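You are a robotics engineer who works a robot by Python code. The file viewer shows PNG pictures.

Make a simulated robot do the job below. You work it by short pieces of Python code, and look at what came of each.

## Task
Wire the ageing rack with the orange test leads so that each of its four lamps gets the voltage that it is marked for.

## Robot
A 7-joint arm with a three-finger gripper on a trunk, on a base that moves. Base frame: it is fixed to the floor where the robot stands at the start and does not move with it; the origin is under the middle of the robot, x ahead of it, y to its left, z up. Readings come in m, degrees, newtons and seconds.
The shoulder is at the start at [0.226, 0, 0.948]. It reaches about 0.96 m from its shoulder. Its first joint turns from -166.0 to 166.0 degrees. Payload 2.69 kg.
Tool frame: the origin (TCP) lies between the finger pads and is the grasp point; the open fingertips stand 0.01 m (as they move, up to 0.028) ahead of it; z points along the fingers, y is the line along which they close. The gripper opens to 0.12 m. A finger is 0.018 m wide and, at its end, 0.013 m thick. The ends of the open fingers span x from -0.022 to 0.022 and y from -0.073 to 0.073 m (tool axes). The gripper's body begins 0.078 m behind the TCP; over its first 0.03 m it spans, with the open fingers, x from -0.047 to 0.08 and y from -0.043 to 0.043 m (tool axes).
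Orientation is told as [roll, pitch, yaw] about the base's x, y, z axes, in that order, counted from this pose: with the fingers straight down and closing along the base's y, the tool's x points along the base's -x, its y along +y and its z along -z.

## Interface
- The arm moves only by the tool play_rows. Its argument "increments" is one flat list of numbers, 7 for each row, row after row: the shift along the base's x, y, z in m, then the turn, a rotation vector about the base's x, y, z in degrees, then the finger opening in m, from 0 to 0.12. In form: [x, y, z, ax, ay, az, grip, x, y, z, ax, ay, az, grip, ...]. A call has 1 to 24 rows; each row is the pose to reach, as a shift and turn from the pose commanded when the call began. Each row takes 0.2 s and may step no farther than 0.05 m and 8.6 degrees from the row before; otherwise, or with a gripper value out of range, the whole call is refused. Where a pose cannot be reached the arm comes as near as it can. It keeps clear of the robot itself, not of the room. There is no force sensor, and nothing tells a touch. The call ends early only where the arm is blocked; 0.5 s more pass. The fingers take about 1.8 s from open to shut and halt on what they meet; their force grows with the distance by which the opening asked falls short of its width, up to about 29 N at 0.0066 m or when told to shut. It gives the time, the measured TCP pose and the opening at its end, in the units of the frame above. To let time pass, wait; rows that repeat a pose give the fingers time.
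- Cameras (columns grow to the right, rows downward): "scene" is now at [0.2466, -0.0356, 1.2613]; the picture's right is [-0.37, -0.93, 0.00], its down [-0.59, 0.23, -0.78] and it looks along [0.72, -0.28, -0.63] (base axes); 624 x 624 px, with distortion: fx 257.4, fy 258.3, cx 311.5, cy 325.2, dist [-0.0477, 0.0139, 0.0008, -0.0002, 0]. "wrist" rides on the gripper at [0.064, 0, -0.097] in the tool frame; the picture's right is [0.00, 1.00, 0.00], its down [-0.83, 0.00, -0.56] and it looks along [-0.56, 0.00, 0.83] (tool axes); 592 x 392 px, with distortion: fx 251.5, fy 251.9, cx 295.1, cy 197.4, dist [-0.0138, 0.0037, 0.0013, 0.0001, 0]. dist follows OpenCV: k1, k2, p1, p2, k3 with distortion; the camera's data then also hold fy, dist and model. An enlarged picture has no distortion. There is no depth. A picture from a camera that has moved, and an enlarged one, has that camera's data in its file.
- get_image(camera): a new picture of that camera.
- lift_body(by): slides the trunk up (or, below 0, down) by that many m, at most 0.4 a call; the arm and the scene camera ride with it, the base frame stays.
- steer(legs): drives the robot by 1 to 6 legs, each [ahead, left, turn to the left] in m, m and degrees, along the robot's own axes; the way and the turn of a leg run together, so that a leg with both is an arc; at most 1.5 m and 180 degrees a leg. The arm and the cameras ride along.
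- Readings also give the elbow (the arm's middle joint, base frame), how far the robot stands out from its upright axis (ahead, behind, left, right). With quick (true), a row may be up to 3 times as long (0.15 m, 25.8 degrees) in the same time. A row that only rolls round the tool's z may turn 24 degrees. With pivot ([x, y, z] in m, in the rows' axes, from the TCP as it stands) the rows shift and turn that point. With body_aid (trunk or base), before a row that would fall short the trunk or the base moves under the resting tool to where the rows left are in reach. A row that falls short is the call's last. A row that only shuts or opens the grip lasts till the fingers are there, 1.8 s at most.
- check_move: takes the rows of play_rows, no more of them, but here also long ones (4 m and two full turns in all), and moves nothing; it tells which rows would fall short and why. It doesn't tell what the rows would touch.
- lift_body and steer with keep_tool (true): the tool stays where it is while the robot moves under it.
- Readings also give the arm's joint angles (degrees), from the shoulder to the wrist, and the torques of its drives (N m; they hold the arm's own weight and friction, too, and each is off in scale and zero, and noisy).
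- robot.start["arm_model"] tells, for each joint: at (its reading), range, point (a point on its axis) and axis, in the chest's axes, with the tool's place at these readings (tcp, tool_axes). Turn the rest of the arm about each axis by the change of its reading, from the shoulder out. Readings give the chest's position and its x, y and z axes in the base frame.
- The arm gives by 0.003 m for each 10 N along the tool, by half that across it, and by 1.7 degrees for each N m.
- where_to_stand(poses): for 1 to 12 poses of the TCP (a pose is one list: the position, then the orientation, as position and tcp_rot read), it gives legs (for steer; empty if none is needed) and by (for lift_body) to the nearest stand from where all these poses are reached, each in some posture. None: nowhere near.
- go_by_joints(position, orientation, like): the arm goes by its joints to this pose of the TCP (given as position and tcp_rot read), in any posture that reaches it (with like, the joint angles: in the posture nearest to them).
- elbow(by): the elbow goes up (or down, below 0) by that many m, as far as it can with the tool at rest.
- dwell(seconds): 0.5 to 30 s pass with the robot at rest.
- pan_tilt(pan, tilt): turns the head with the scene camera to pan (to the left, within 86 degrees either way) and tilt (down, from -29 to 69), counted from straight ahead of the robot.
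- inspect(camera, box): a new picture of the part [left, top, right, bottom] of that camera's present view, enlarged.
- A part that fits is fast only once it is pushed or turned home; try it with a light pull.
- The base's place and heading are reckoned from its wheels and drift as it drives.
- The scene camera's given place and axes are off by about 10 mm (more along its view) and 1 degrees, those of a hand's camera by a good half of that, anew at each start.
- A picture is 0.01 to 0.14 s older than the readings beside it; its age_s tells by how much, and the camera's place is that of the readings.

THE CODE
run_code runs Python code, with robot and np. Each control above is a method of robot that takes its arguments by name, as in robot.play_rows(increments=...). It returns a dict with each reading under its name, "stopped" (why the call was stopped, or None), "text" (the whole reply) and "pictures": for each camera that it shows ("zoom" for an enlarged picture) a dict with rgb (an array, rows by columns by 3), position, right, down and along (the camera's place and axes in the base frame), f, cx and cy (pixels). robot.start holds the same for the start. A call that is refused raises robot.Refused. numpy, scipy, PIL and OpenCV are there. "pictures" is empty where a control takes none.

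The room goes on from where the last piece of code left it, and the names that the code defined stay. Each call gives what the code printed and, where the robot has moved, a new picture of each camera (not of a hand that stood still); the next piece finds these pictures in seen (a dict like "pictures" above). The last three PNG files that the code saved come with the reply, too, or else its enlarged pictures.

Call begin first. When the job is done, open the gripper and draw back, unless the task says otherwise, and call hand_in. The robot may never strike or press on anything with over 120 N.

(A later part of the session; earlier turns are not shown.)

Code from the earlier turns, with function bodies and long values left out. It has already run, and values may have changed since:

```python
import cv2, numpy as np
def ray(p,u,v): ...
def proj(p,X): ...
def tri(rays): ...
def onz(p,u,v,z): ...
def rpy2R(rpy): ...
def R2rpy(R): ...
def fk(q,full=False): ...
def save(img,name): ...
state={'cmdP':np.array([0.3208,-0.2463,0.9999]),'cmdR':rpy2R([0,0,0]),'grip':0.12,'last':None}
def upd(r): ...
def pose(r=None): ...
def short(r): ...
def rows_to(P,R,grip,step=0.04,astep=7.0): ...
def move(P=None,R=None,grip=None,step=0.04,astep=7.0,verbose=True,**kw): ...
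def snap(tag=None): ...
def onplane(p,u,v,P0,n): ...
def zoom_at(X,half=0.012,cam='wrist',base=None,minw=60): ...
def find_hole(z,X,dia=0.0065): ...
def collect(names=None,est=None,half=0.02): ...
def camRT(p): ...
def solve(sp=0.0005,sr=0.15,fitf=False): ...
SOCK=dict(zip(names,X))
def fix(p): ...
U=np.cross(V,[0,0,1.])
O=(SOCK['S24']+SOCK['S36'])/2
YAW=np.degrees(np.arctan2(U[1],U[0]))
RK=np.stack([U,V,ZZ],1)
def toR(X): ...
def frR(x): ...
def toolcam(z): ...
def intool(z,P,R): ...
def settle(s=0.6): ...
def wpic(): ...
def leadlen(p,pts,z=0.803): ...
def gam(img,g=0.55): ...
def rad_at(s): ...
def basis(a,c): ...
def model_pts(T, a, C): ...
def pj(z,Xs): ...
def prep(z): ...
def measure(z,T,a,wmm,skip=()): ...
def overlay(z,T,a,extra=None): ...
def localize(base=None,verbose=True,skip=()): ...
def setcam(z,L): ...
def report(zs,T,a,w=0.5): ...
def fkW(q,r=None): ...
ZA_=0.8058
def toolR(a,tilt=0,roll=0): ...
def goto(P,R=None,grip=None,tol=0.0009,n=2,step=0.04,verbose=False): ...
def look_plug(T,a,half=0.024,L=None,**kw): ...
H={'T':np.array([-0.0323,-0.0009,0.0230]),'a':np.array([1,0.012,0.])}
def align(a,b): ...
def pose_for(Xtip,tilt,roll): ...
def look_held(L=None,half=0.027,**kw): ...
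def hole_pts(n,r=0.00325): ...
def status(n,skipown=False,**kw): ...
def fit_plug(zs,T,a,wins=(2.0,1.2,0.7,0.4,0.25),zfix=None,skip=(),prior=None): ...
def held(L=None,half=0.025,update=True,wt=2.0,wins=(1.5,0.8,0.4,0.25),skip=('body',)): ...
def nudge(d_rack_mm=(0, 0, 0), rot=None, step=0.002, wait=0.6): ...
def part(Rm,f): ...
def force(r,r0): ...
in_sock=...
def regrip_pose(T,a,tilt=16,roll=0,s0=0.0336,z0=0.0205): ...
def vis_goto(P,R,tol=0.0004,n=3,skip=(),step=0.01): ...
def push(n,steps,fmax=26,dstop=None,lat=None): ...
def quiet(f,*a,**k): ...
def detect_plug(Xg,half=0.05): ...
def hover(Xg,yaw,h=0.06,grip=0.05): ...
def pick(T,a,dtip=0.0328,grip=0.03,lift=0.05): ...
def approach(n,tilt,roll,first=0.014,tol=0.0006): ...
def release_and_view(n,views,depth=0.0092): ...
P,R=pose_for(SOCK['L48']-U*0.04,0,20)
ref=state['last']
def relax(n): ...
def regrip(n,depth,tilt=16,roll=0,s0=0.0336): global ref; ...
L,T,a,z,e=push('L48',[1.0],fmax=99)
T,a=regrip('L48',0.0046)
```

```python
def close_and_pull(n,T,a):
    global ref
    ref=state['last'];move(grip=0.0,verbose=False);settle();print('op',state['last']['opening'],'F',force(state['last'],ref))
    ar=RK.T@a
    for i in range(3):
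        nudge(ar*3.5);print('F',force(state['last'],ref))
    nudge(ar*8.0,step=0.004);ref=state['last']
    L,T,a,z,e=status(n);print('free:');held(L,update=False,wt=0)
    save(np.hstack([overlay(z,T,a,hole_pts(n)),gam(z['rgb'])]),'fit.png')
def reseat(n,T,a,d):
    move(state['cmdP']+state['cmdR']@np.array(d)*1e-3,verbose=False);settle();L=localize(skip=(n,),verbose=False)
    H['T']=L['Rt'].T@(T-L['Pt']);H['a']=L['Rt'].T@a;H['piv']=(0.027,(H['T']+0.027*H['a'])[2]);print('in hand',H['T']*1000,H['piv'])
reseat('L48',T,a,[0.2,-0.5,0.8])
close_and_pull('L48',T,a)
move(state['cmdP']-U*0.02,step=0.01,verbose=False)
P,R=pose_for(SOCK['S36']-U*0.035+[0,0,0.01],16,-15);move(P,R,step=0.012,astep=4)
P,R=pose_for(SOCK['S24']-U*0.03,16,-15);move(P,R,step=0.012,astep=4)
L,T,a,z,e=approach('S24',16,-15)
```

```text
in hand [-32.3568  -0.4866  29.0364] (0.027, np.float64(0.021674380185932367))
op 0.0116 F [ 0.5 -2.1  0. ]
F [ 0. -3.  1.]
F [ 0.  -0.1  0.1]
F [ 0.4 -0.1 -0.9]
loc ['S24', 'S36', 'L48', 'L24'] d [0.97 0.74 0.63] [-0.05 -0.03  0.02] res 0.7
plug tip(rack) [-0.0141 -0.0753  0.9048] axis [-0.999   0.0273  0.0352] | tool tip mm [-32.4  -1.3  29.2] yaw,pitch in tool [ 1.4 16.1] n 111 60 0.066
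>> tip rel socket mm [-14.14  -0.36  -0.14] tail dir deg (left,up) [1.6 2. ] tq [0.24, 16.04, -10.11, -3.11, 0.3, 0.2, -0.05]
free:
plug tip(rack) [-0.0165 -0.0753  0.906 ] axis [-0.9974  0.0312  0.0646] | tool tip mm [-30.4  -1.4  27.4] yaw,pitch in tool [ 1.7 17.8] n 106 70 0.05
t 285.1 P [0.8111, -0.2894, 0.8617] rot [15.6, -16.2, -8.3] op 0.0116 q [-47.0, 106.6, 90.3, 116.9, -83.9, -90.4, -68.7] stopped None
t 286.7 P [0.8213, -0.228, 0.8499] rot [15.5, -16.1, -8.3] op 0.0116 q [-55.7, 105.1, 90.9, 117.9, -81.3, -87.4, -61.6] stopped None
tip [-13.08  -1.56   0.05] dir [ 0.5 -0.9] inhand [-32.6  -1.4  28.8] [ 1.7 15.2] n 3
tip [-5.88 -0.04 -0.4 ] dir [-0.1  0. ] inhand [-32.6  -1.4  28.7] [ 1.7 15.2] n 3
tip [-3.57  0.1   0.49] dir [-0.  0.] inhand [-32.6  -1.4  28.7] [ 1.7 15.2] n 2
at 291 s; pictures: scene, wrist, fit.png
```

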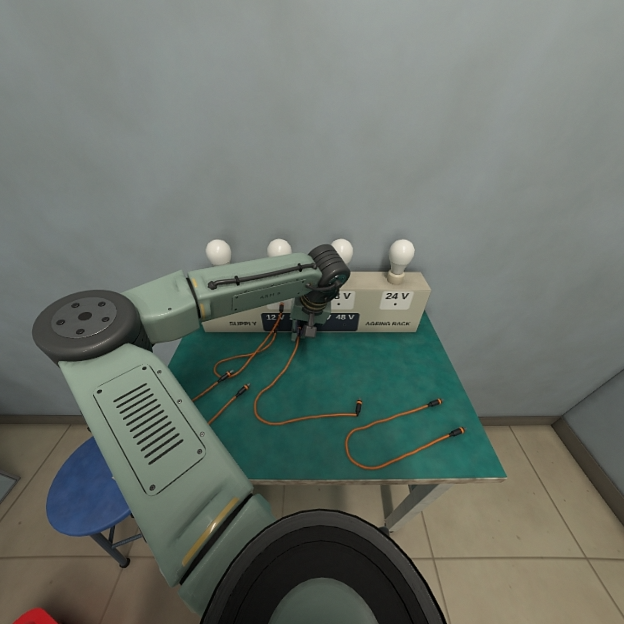

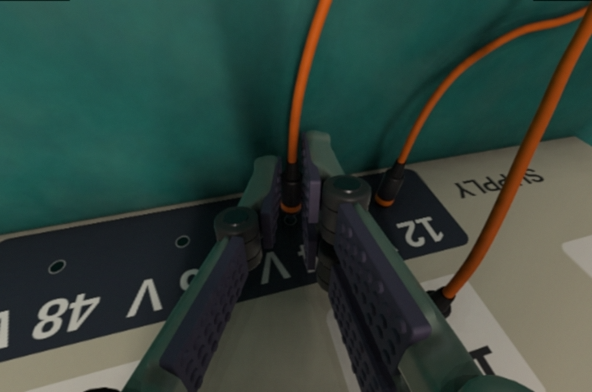

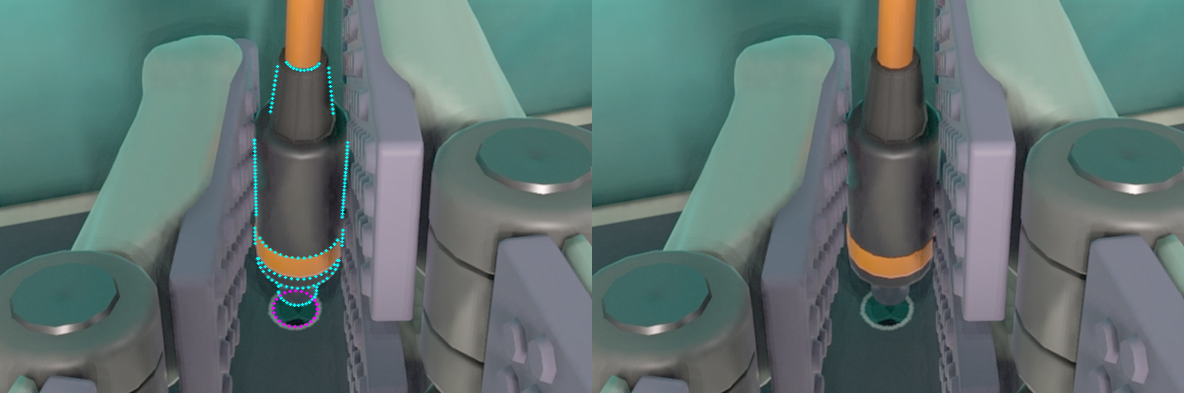

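```python
ref=state['last']
L,T,a,z,e=push('S24',[3.5,2],fmax=5,lat=(-0.1,-0.7))
if force(state['last'],ref)[0]<5.5:
    L,T,a,z,e=push('S24',[2.5,2.5,2.5,2.5,2,2,1.5,1.5],fmax=17)
```

```text
tip [-0.13  0.13  0.55] dir [-0.2  0.1] inhand [-32.6  -1.4  28.8] F [0.2 0.2 0.1] lag [-0.4  1.2 -0.8] op 0.0116 n 2
tip [ 1.71  0.05 -0.41] dir [-0.   1.4] inhand [-32.5  -1.5  29.4] F [1.8 0.3 0.7] lag [-0.1  1.3 -0.4] op 0.0116 n 2
tip [ 3.67 -0.04 -0.4 ] dir [0.  1.6] inhand [-32.5  -1.6  29.4] F [4.1 0.4 0.6] lag [ 0.3  1.4 -0.5] op 0.0116 n 2
tip [ 4.63 -0.04 -0.2 ] dir [-0.   1.6] inhand [-32.5  -1.7  29.3] F [ 7.4  0.  -1.2] lag [ 1.9  1.4 -0.7] op 0.0116 n 2
tip [ 5.93 -0.07 -0.42] dir [-0.   1.8] inhand [-32.5  -1.6  29.3] F [10.2 -0.5 -1.7] lag [ 3.   1.4 -0.6] op 0.0116 n 2
tip [ 9.9  -0.1  -0.47] dir [0.1 1.5] inhand [-32.5  -1.6  29.3] F [ 7.9  0.  -1.1] lag [ 1.6  1.4 -0.4] op 0.0116 n 2
tip [ 9.68 -0.07 -0.33] dir [-0.1  1.8] inhand [-32.5  -1.7  29.2] F [15.3 -0.1 -1.7] lag [ 3.7  1.5 -0.8] op 0.0116 n 2
tip [ 9.85 -0.14 -0.48] dir [0.  1.8] inhand [-32.5  -1.7  29.1] F [18.3  0.  -2.4] lag [ 5.4  1.5 -0.7] op 0.0116 n 2
at 300 s; pictures: scene, wrist, fit.png
```

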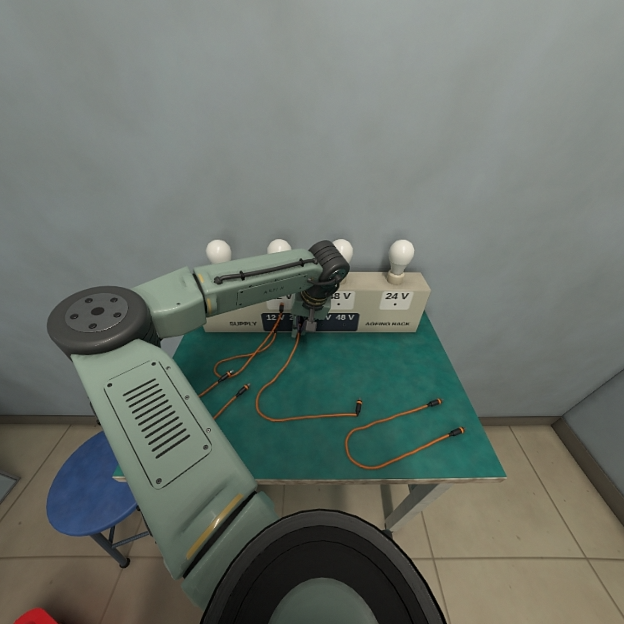

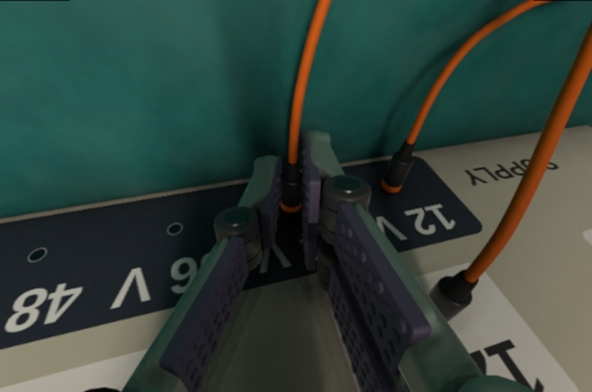

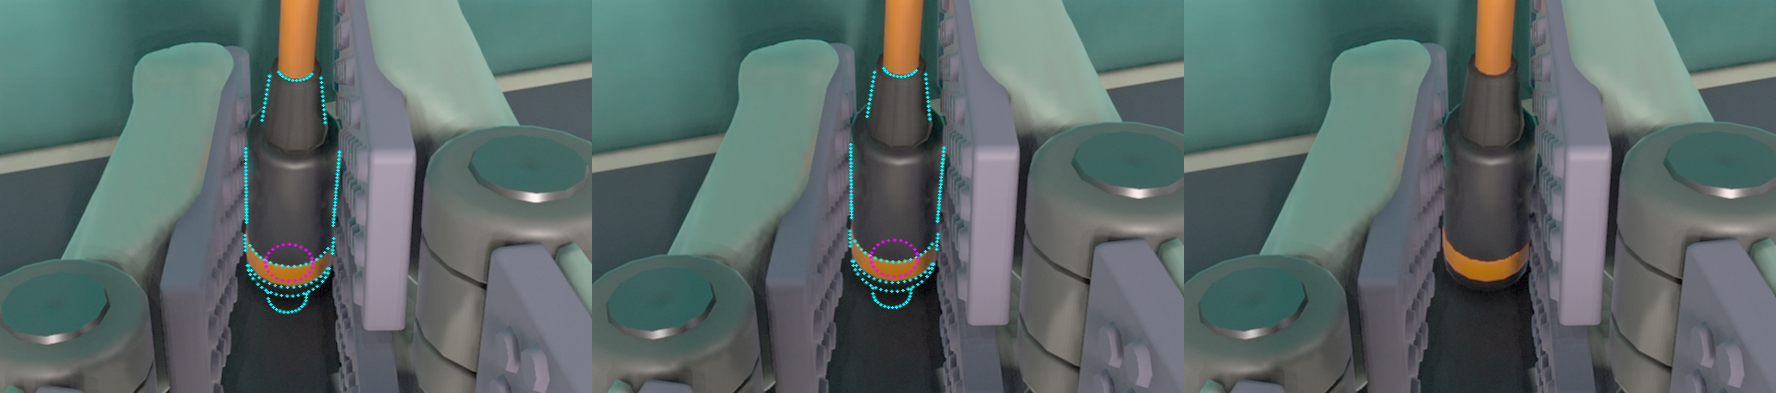

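```python
def pull_test(n):
    relax(n)
    for i in range(3):
        L,T,a,z,e=push(n,[-0.7],fmax=99)
        if force(state['last'],ref)[0]<-2.2: break
    L,T,a,z,e=push(n,[5.0],fmax=99);relax(n)
pull_test('S24')
zs=release_and_view('S24',[([-0.075,-0.07,0.045],[30,-15,YAW+25])])
```

```text
relaxed F [-2.7  0.8  1.3]
tip [ 9.69 -0.05 -0.24] dir [0.1 0.9] inhand [-32.5  -1.6  29.2] F [-2.6  1.2  0.2] lag [-1.6  1.3 -0.3] op 0.0116 n 2
tip [ 9.96 -0.09 -0.4 ] dir [0.1 1.3] inhand [-32.5  -1.6  29.2] F [ 9.1  0.6 -0.4] lag [ 3.   1.4 -0.4] op 0.0116 n 2
relaxed F [-0.2  1.3  0.4]
  n 2
  n 2
S24 tip rel socket [ 9.58  0.27 -0.24] dir [-0.2  1.2] 0.06829176912835164
at 313 s; pictures: scene, wrist, fit.png
```

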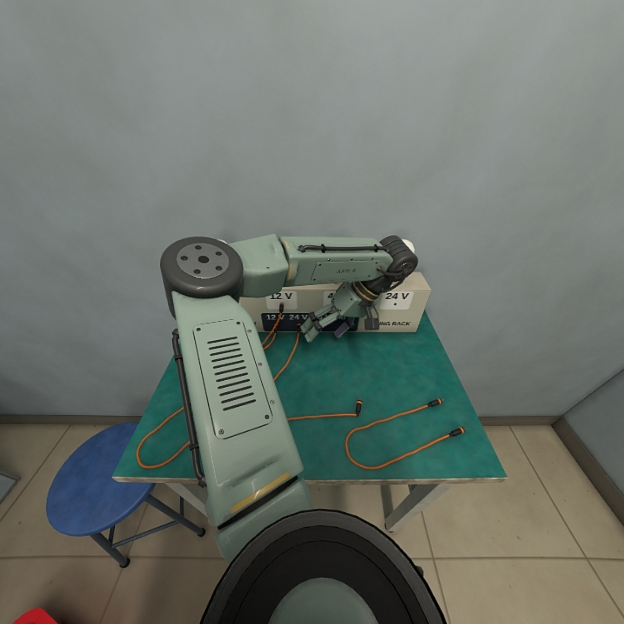

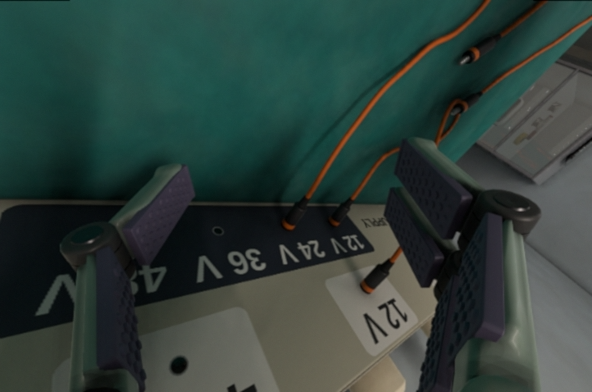

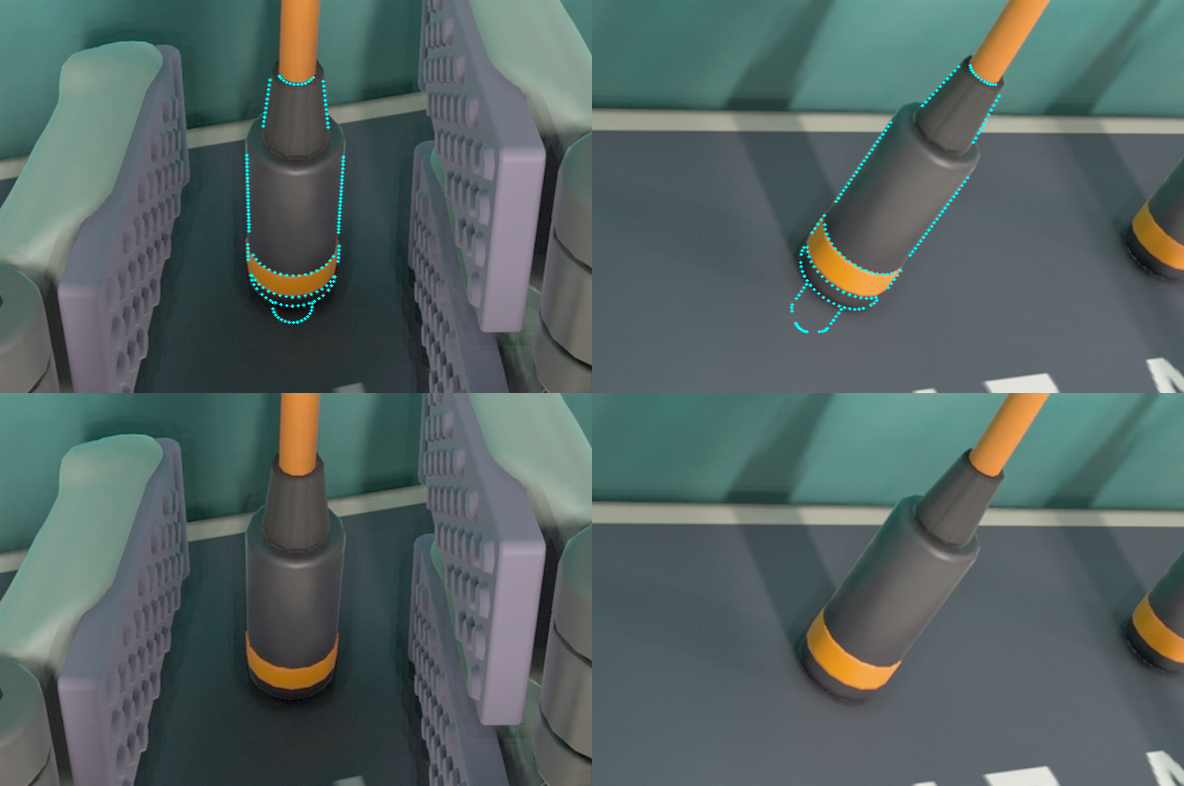

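```python
Sx=seen['scene'];Xg=onz(Sx,359,406,ZA_)+[-0.008,0,0];print(toR(Xg))
move(frR([-0.14,-0.08,0.93]),[0,0,YAW],grip=0.06,step=0.02)
T,a=hover(Xg,-15,h=0.07,grip=0.07)
```

```text
[-0.2397 -0.1123  0.8058]
t 314.8 P [0.7424, -0.3274, 0.9312] rot [0.2, -0.1, -5.3] op 0.0599 q [-48.3, 102.4, 74.8, 113.3, -107.3, -98.7, -67.1] stopped None
t 316.8 P [0.629, -0.3468, 0.8973] rot [0.3, 0.1, -14.8] op 0.0695 q [-50.3, 101.5, 73.0, 133.2, -110.1, -94.4, -75.0] stopped None
plug tip(rack) [-0.2186 -0.114   0.8058] axis [-0.9615  0.2747 -0.0004] | tool tip mm [-31.2   1.2  91.7] yaw,pitch in tool [ 6.3 -0.2] n 158 145 0.035
at 317 s; pictures: scene, wrist, fit.png
```

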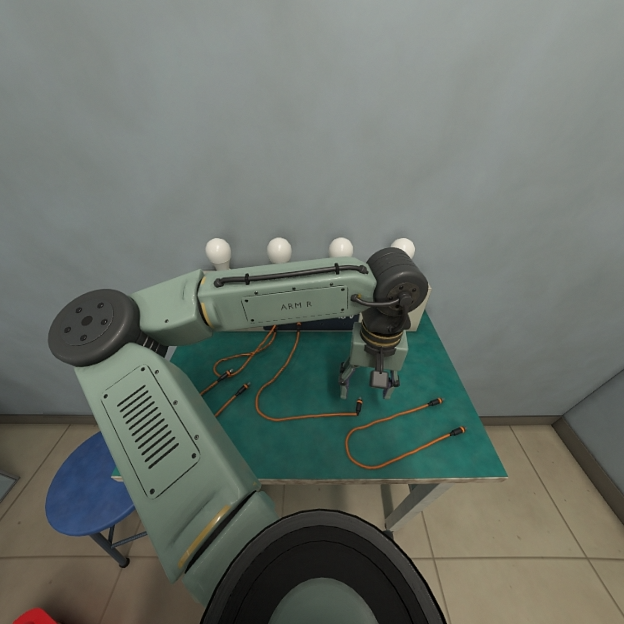

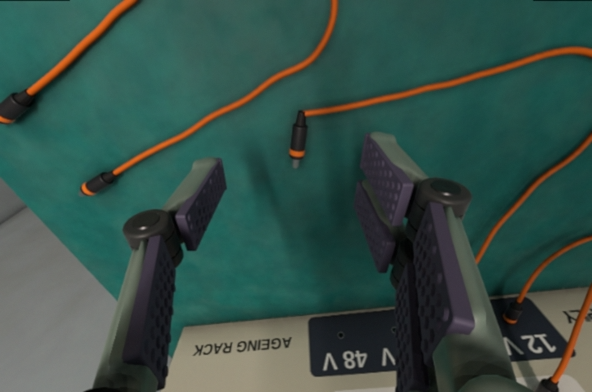

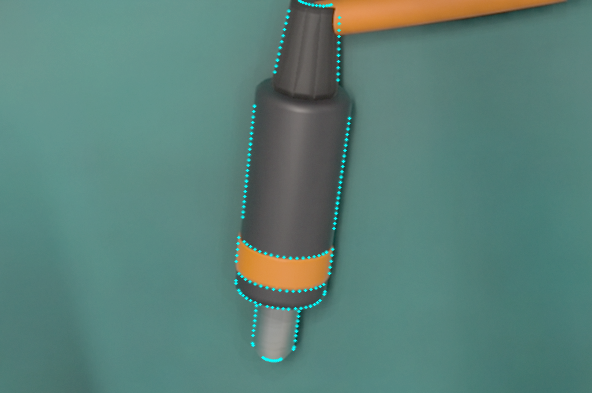

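```python
pick(T,a,dtip=0.019,grip=0.026,lift=0.015)
```

```text
plug tip(rack) [-0.2181 -0.1145  0.8058] axis [-0.9608  0.2772 -0.0005] | tool tip mm [-19.3   0.1  53.3] yaw,pitch in tool [ 0.1 -0.1] n 163 137 0.047
plug tip(rack) [-0.218  -0.1139  0.8058] axis [-0.9613  0.2755 -0.0006] | tool tip mm [-17.1  -0.8  30.7] yaw,pitch in tool [0.1 0.1] n 160 135 0.046
plug tip(rack) [-0.2196 -0.1138  0.8058] axis [-0.9609  0.277  -0.0005] | tool tip mm [-17.7  -2.2  21.9] yaw,pitch in tool [0.1 0. ] n 155 141 0.027
plug tip(rack) [-0.2188 -0.1138  0.8058] axis [-0.9611  0.2763 -0.0004] | tool tip mm [-18.8  -1.8  22.2] yaw,pitch in tool [-0.2 -0.2] n 160 139 0.035
plug tip(rack) [-0.2193 -0.1136  0.8066] axis [-0.9608  0.2772 -0.0002] | tool tip mm [-18.3  -1.8  21.4] yaw,pitch in tool [-0.2 -0.1] n 160 140 0.026
piv z 0.022236012756667967 0.021451724935090358
opening 0.0118
plug tip(rack) [-0.2192 -0.114   0.8197] axis [-0.959   0.2835  0.0016] | tool tip mm [-19.   -0.7  22. ] yaw,pitch in tool [ 0.1 -0.1] n 109 83 0.034
opening 0.0118 [-50.2, 95.8, 82.0, 134.1, -99.8, -91.7, -67.4]
at 326 s; pictures: scene, wrist, fit.png
```

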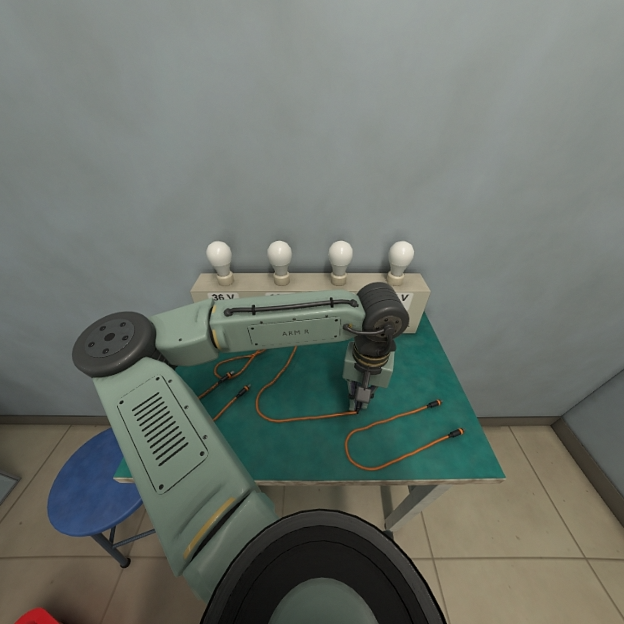

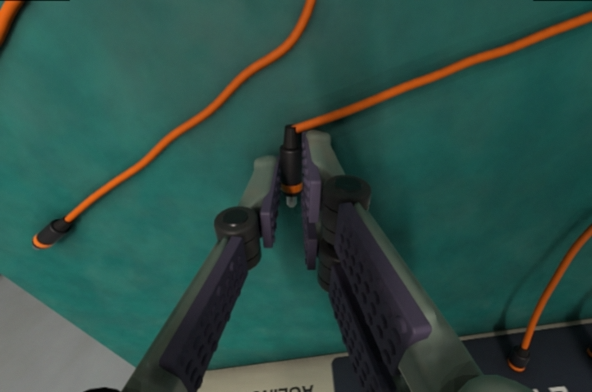

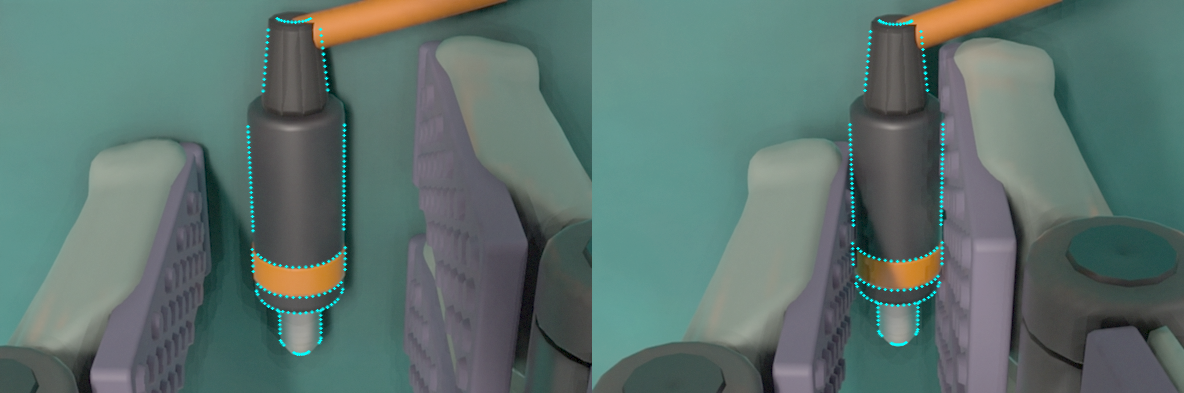

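```python
def put(tail_uv,a_uv,h=0.0008):
    a=RK@np.array([a_uv[0],a_uv[1],0.]);a/=np.linalg.norm(a);tail=frR([tail_uv[0],tail_uv[1],ZA_])
    R=toolR(a);R=align(R@H['a'],a)@R;T=tail-0.045*a
    P=T-R@H['T']
    move([P[0],P[1],state['cmdP'][2]],R,step=0.008,astep=4,verbose=False);settle()
    dz=state['cmdP'][2]-pose()[0][2]
    move(P+[0,0,h+np.clip(dz,-0.001,0.001)],step=0.005,verbose=False);settle();print(toR(pose()[0]),P[2])
    move(grip=0.024,verbose=False);settle()
    move(state['cmdP']+[0,0,0.03],step=0.01,verbose=False);settle()
    T,a,z,tT,ta=detect_plug(T+0.02*a);save(overlay(z,T,a),'fit.png');return T,a
T,a=put((-0.222,-0.105),(-0.28,0.96))
```

```text
[-0.2137 -0.1307  0.8282] 0.8277958100299816
plug tip(rack) [-0.2069 -0.148   0.8058] axis [-0.2882  0.9576 -0.0002] | tool tip mm [-18.5   0.9  51.4] yaw,pitch in tool [-0.3 -0.1] n 160 148 0.023
at 335 s; pictures: scene, wrist, fit.png
```

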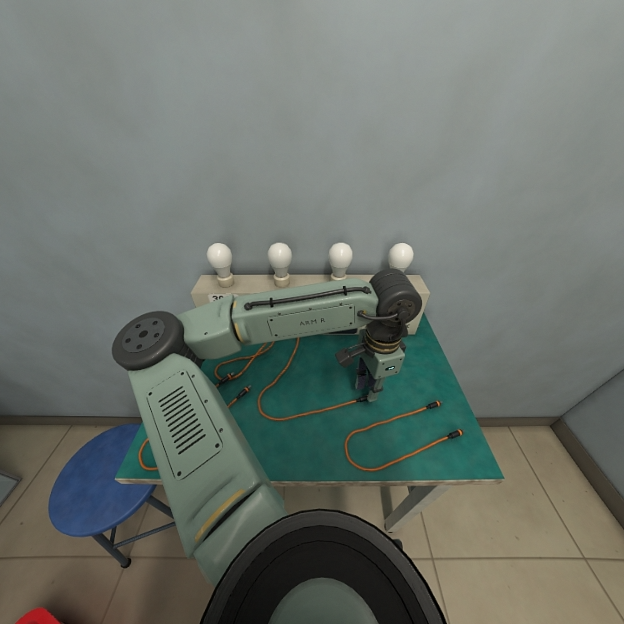

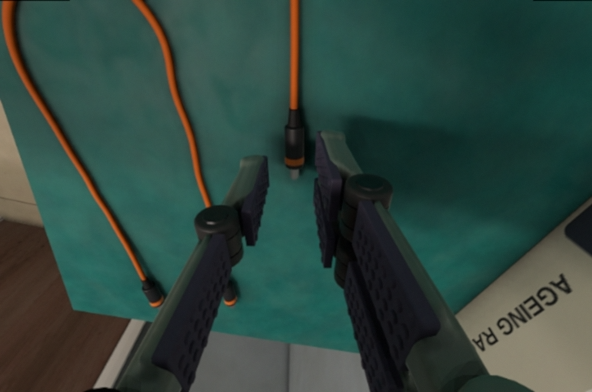

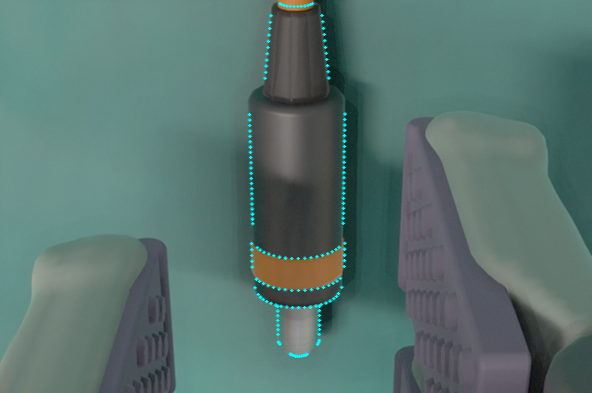

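```python
pick(T,a,dtip=0.0287,grip=0.028)
H['piv']=(0.026,H['piv'][1]-0.0003)
move([state['cmdP'][0],state['cmdP'][1],0.90],step=0.012,verbose=False)
P,R=pose_for(SOCK['L24']-U*0.04,0,20);move(P,R,step=0.01,astep=4)
L,T,a,z,e=approach('L24',0,20)
held(L,update=False,wt=0);
```

```text
plug tip(rack) [-0.2076 -0.1467  0.8058] axis [-0.2859  0.9582  0.0001] | tool tip mm [-27.2  -1.7  50.1] yaw,pitch in tool [-0.1 -0.2] n 158 123 0.028
plug tip(rack) [-0.2069 -0.1488  0.8058] axis [-0.2874  0.9578 -0.0002] | tool tip mm [-29.7  -1.5  31.6] yaw,pitch in tool [-0.2 -0.1] n 163 107 0.062
plug tip(rack) [-0.2074 -0.1467  0.8058] axis [-0.2878  0.9577 -0.    ] | tool tip mm [-26.8  -2.7  23.7] yaw,pitch in tool [-0.2 -0. ] n 157 119 0.039
plug tip(rack) [-0.2074 -0.1493  0.8058] axis [-0.2873  0.9578  0.0002] | tool tip mm [-29.7  -1.3  22.7] yaw,pitch in tool [-0.1  0.2] n 167 105 0.072
plug tip(rack) [-0.2071 -0.15    0.8048] axis [-0.2902  0.957   0.0005] | tool tip mm [-30.4  -1.2  23.7] yaw,pitch in tool [-0.3  0.2] n 168 83 0.081
piv z 0.022650925170608325 0.023596923886311485
opening 0.0117
plug tip(rack) [-0.2072 -0.1496  0.8548] axis [-0.2742  0.9617 -0.0028] | tool tip mm [-31.9  -0.9  22.9] yaw,pitch in tool [ 0.7 -0. ] n 122 95 0.033
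opening 0.0117 [-46.6, 94.0, 76.5, 129.2, -101.4, -97.8, -9.6]
t 349.0 P [0.7959, -0.4687, 0.9263] rot [-20.0, 0.0, -4.8] op 0.0117 q [-34.5, 96.1, 77.1, 99.0, -106.4, -83.4, -66.0] stopped None
tip [-12.95  -1.32  -0.43] dir [0.8 1.2] inhand [-31.4  -1.1  23.3] [1.1 1.4] n 2
tip [-6.24  0.5   0.65] dir [ 0.1 -0.7] inhand [-31.6  -1.2  22.8] [1.2 0.4] n 2
tip [-3.38  0.09  1.07] dir [ 0.2 -0.3] inhand [-31.6  -1.2  23. ] [1.3 0.7] n 1
tip [-2.46  0.3  -0.27] dir [ 0.1 -0.7] inhand [-31.6  -1.2  22.8] [1.2 0.4] n 1
plug tip(rack) [-0.0011 -0.2249  0.9037] axis [-0.9988 -0.0139 -0.0472] | tool tip mm [-32.9  -1.2  23.7] yaw,pitch in tool [ 1.1 -1.8] n 121 86 0.026
at 354 s; pictures: scene, wrist, fit.png
```

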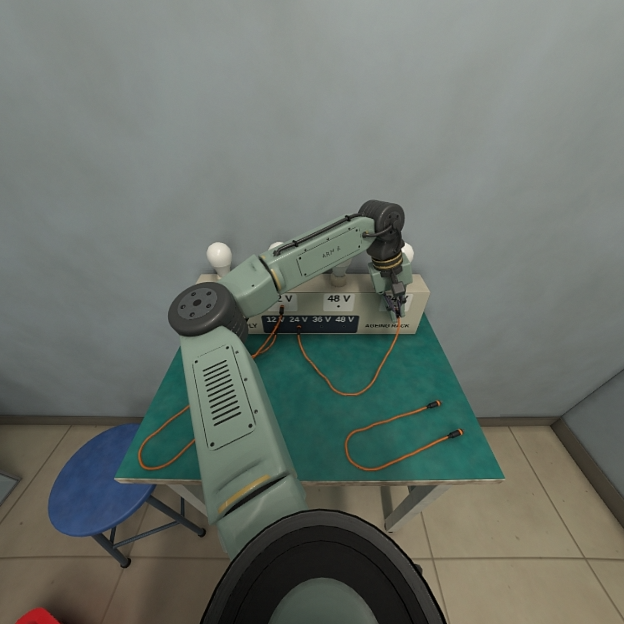

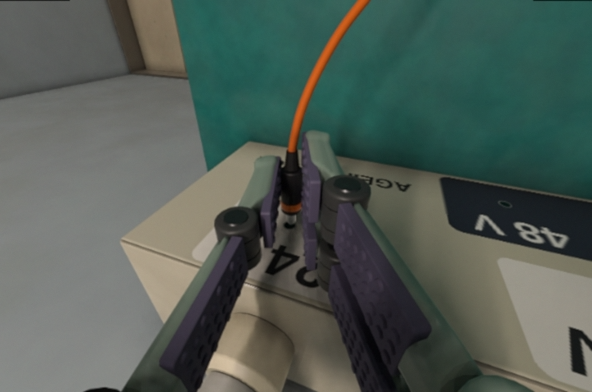

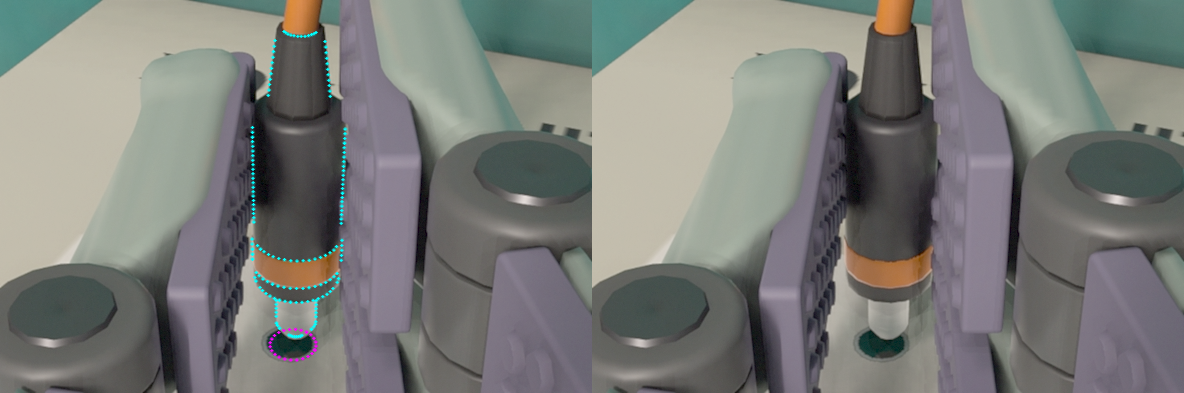

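```python
ref=state['last']
L,T,a,z,e=push('L24',[2.5,2,2,1.5,1.2,1.2,1],fmax=7.5,dstop=4.8,lat=(-0.6,0.1))
```

```text
tip [-0.58 -0.4  -1.01] dir [ 0.4 -0.4] inhand [-31.6  -1.3  22.9] F [ 0.2 -0.  -0.4] lag [-0.2  0.3  0.7] op 0.0117 n 1
tip [ 1.78 -0.1  -1.8 ] dir [ 0.4 -0.1] inhand [-31.6  -1.3  23. ] F [1.2 0.6 1.2] lag [-0.5  0.   1.4] op 0.0117 n 1
tip [ 3.13  0.09 -2.06] dir [ 0.4 -0. ] inhand [-31.6  -1.2  23. ] F [ 2.8 -0.4  0.1] lag [ 0.1 -0.2  1.6] op 0.0117 n 1
tip [ 3.64 -0.5  -1.49] dir [0.4 0.1] inhand [-31.6  -1.2  23.1] F [ 4.7 -0.7  0.7] lag [1.1 0.5 1. ] op 0.0117 n 1
tip [ 4.53 -0.34 -1.79] dir [0.5 0.3] inhand [-31.6  -1.2  23.1] F [ 5.6 -1.   2.1] lag [1.3 0.3 1.1] op 0.0117 n 1
tip [ 4.88 -0.4  -1.37] dir [0.4 0.4] inhand [-31.6  -1.2  23.1] F [ 6.7 -1.6  1.8] lag [2.1 0.4 0.6] op 0.0117 n 1
at 361 s; pictures: scene, wrist, fit.png
```

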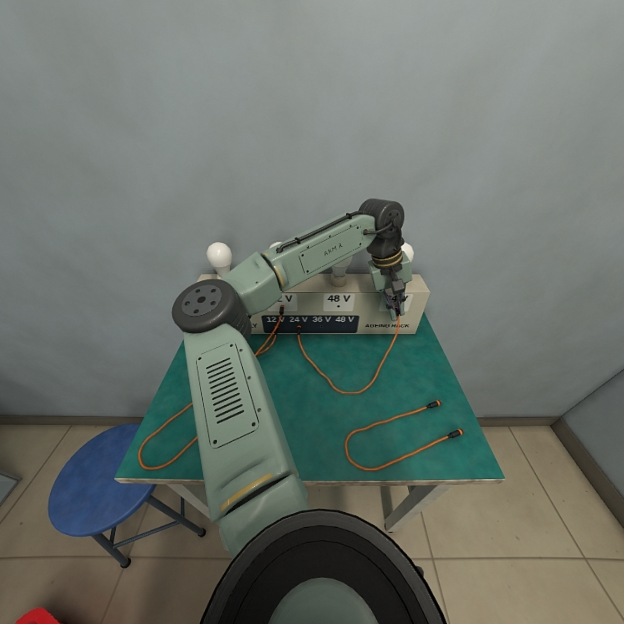

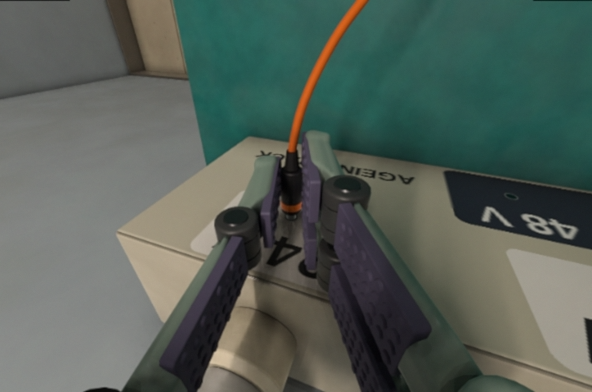

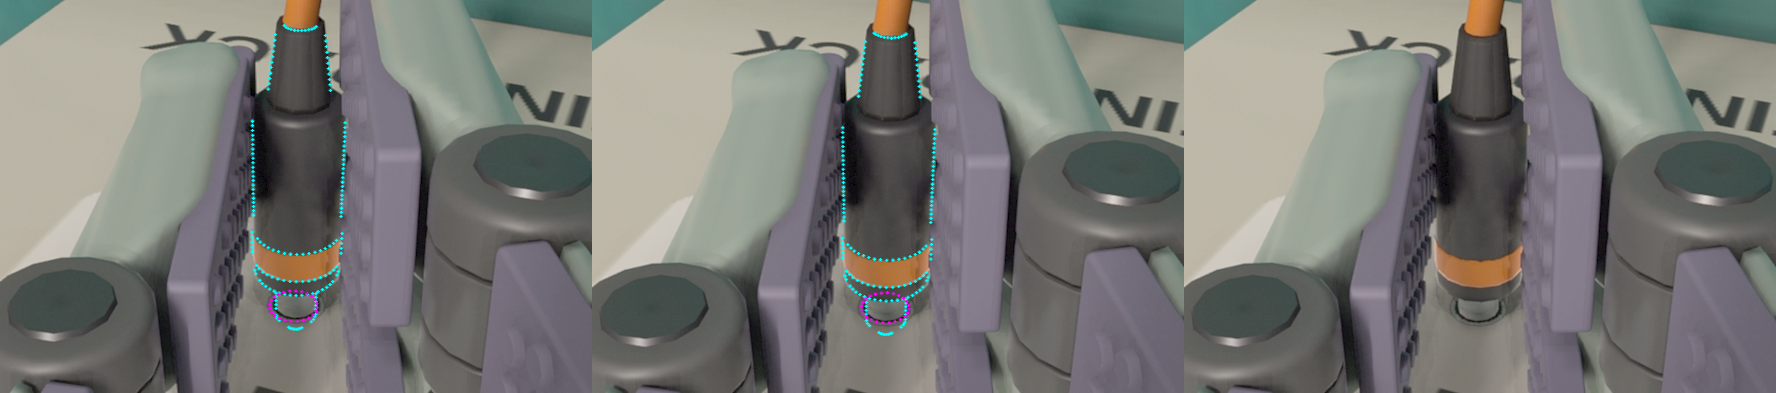

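```python
L,T,a,z,e=push('L24',[1.2],fmax=99)
relax('L24')
T,a=regrip('L24',0.0045,s0=0.034)
```

```text
tip [ 5.87  0.05 -2.32] dir [0.6 0.4] inhand [-31.5  -1.2  23.1] F [ 8.4 -0.   0.5] lag [ 2.3 -0.2  1.6] op 0.0117 n 1
relaxed F [0.5 0.2 0.5]
free plug [ 3.55  0.19 -0.32] [2.4 2.5]
two-view plug [5.89 0.36 0.37] [-1.3 -7.4] 0.08814547384778255
in hand [-34.4455   0.1628  28.1121] (0.027, np.float64(0.022170370548522444)) wanted [-32.6829  -0.8     29.8717]
at 371 s; pictures: scene, wrist, fit.png
```

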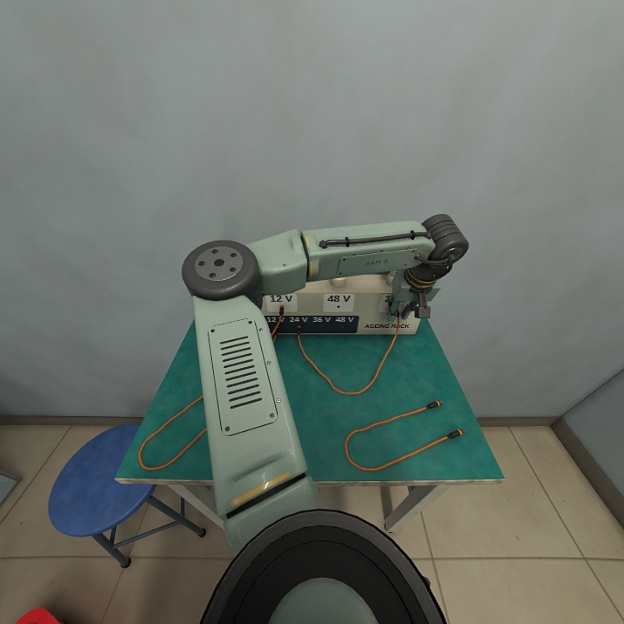

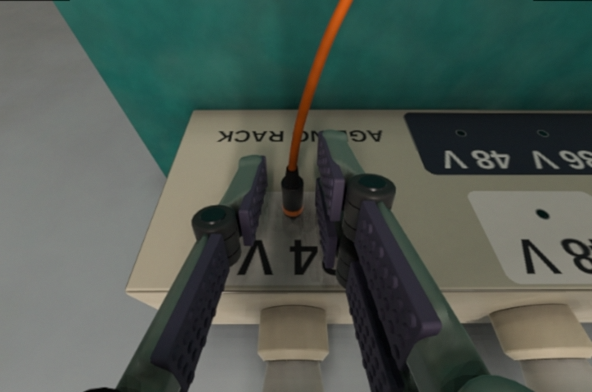

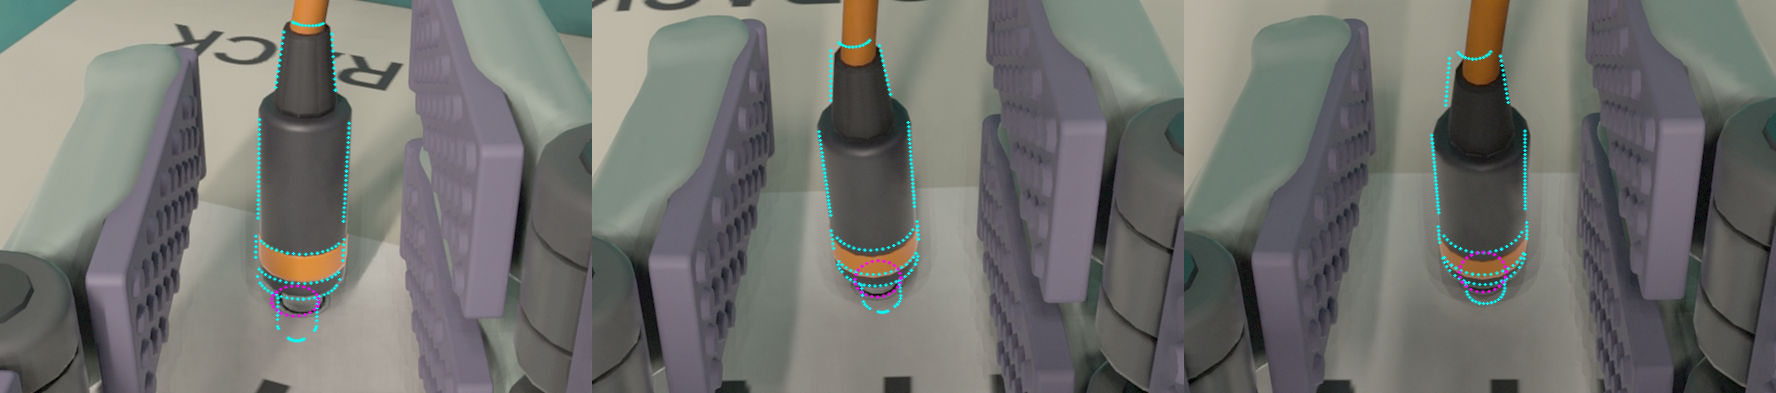

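```python
L=localize(skip=('L24',))
for d in (0.0035,0.005):
    T,a,z=in_sock('L24',L,d,wt=1.0,wins=(2.5,2.0,1.2,0.7,0.4,0.25))
save(np.hstack([overlay(z,T,a,hole_pts('L24')),gam(z['rgb'])]),'fit.png')
```

```text
loc ['S36', 'S48', 'L48'] d [ 0.6  -0.07  0.58] [ 0.02 -0.06 -0.04] res 0.1
plug tip(rack) [ 0.0048 -0.2249  0.9048] axis [-1.      0.0005 -0.0068] | tool tip mm [-33.2  -0.2  28.1] yaw,pitch in tool [ 0.  19.8] n 141 90 0.052
>> in L24 depth mm 4.81 tail dir deg (left,up) [ 0.  -0.4]
plug tip(rack) [ 0.0048 -0.2248  0.9047] axis [-1.      0.0002 -0.0062] | tool tip mm [-33.2  -0.1  28.1] yaw,pitch in tool [ 0.  19.8] n 139 97 0.057
>> in L24 depth mm 4.79 tail dir deg (left,up) [ 0.  -0.4]
at 371 s; pictures: fit.png
```

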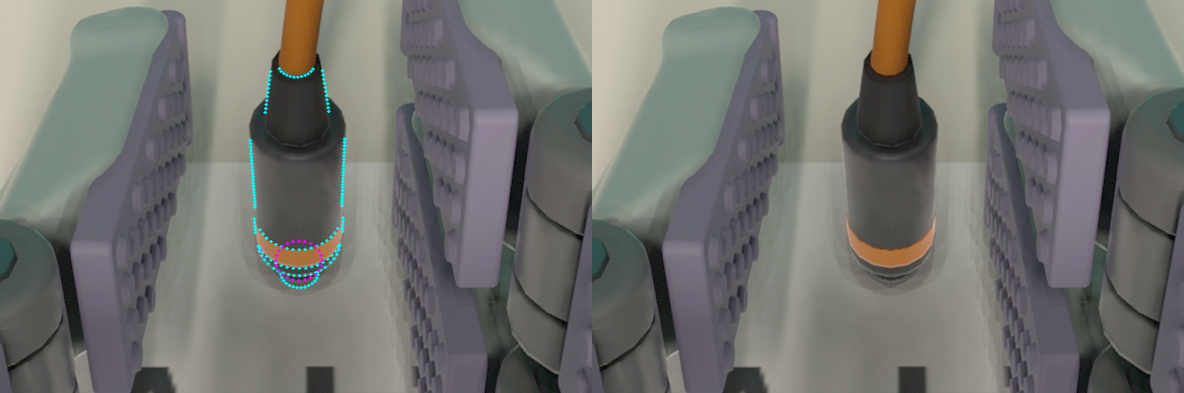

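```python
def to_grip(n,T,a,L,tilt=16,roll=0,s0=0.0336,z0=0.0197):
    P,R,Tt,at=regrip_pose(T,a,tilt,roll,s0,z0)
    for i in range(3):
        e=P-L['Pt'];er=R@L['Rt'].T
        if np.linalg.norm(e)<0.0007: break
        move(state['cmdP']+e*(1 if i==0 else 0.6),part(er,1 if i==0 else 0.6)@state['cmdR'],step=0.003,astep=3,verbose=False);settle();L=localize(skip=(n,),verbose=False)
    H['T']=L['Rt'].T@(T-L['Pt']);H['a']=L['Rt'].T@a;H['piv']=(0.027,(H['T']+0.027*H['a'])[2]);print('in hand',H['T']*1000,H['piv'],'wanted',Tt*1000,'n',L['n'])
    z=setcam(zoom_at(T+0.022*a,half=0.025,base=L['base'],minw=30),L)
    return L,z
L,z=to_grip('L24',T,a,L)
ref=state['last'];move(grip=0.0,verbose=False);settle();print('op',state['last']['opening'],'F',force(state['last'],ref))
L,T,a,z,e=push('L24',[2,2,2,2,2,1.5,1.5,1.5],fmax=17)
```

```text
in hand [-32.1044  -0.9911  29.0062] (0.027, np.float64(0.02142335270484761)) wanted [-32.2984  -0.8     28.9614] n 3
op 0.0118 F [ 0.  -0.7  0.2]
tip [ 4.69  0.07 -0.41] dir [0.8 0.3] inhand [-31.8  -1.2  29.2] F [ 4.9 -3.5 -0.7] lag [ 1.5 -0.  -0.3] op 0.0118 n 3
tip [ 4.86  0.05 -0.6 ] dir [0.7 0.9] inhand [-31.8  -1.1  29.4] F [ 9.  -2.7 -0.5] lag [ 3.3  0.  -0.4] op 0.0118 n 3
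tip [ 8.15  0.07 -0.53] dir [0.7 0.8] inhand [-31.8  -1.2  29.4] F [ 8.  -4.  -2.4] lag [ 2.   0.  -0.4] op 0.0118 n 3
tip [ 9.44 -0.06 -0.48] dir [0.9 0.9] inhand [-31.8  -1.3  29.3] F [ 9.1 -2.9 -0.7] lag [ 2.7  0.  -0.5] op 0.0118 n 3
tip [ 9.33 -0.05 -0.44] dir [0.7 1.2] inhand [-31.8  -1.2  29.3] F [12.7 -4.6 -0. ] lag [ 4.7  0.2 -0.7] op 0.0118 n 3
tip [ 9.52 -0.05 -0.54] dir [0.7 1.1] inhand [-31.8  -1.2  29.2] F [17.9 -4.5 -1.8] lag [ 6.   0.2 -0.6] op 0.0118 n 3
at 380 s; pictures: scene, wrist, fit.png
```

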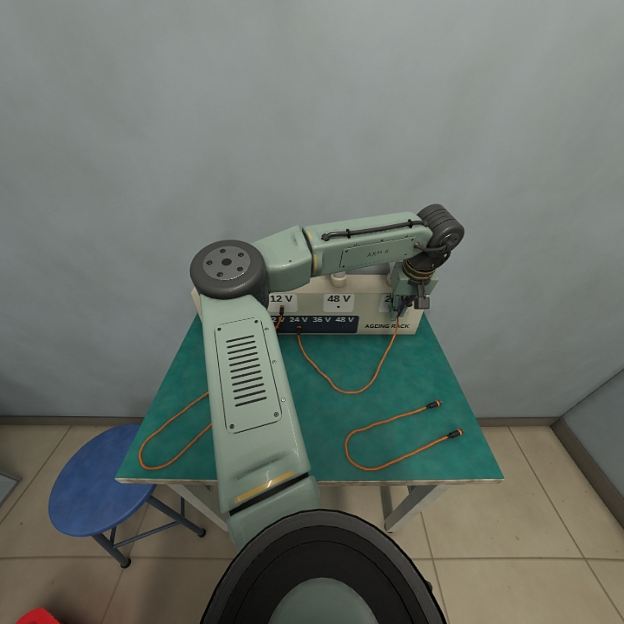

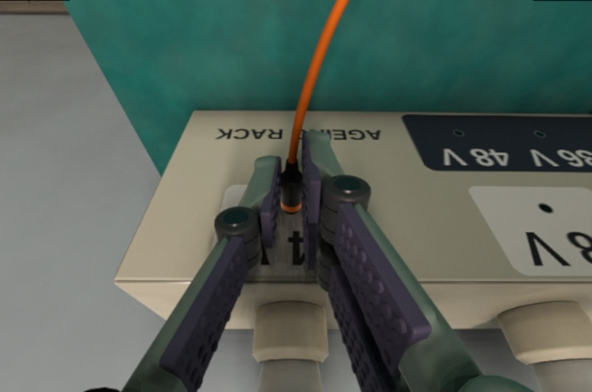

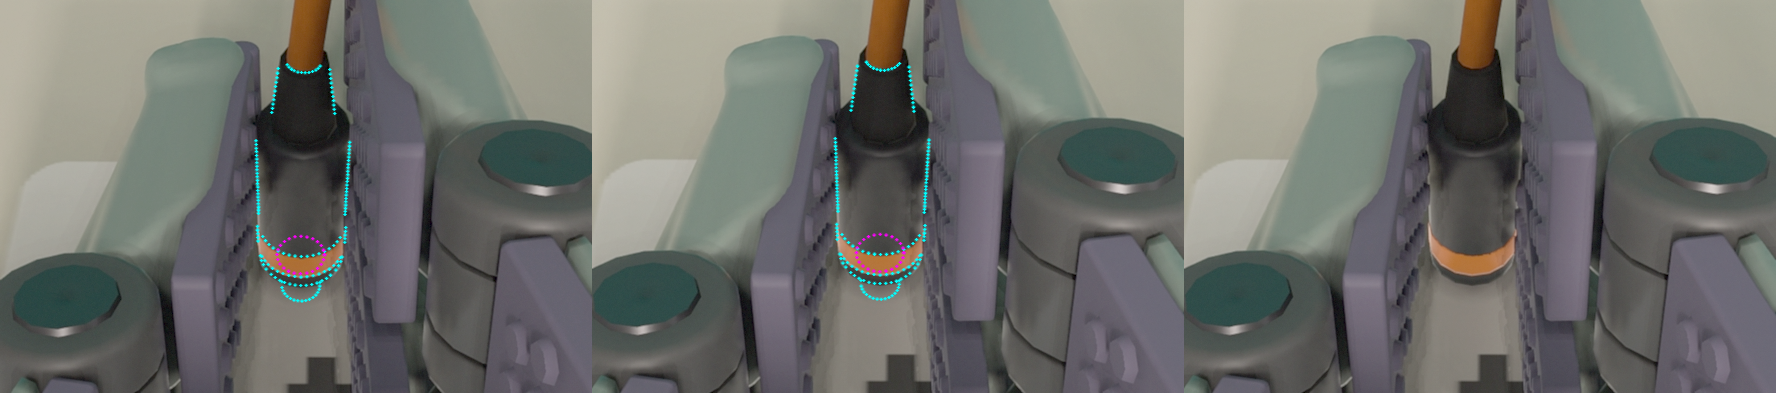

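```python
pull_test('L24')
zs=release_and_view('L24',[([-0.075,-0.06,0.045],[30,-15,YAW+25])])
```

```text
relaxed F [ 0.5 -0.5  0.5]
tip [ 9.41 -0.04 -0.6 ] dir [0.8 0.9] inhand [-31.8  -1.2  29.5] F [ 0.1 -0.5  0.7] lag [-2.  -0.  -0.3] op 0.0118 n 3
tip [ 9.47  0.02 -0.53] dir [0.8 0.3] inhand [-31.8  -1.2  29.3] F [-2.8  0.1  0.4] lag [-2.7 -0.1 -0. ] op 0.0118 n 3
tip [ 9.51  0.13 -0.57] dir [0.8 0.9] inhand [-31.8  -1.2  29.4] F [ 7.6 -1.6 -1.4] lag [ 2.1 -0.2 -0.4] op 0.0118 n 3
relaxed F [-0.2 -0.2 -1.7]
  n 3
  n 3
L24 tip rel socket [ 9.43  0.28 -0.39] dir [0.4 0.1] 0.04022664356752961
at 394 s; pictures: scene, wrist, fit.png
```

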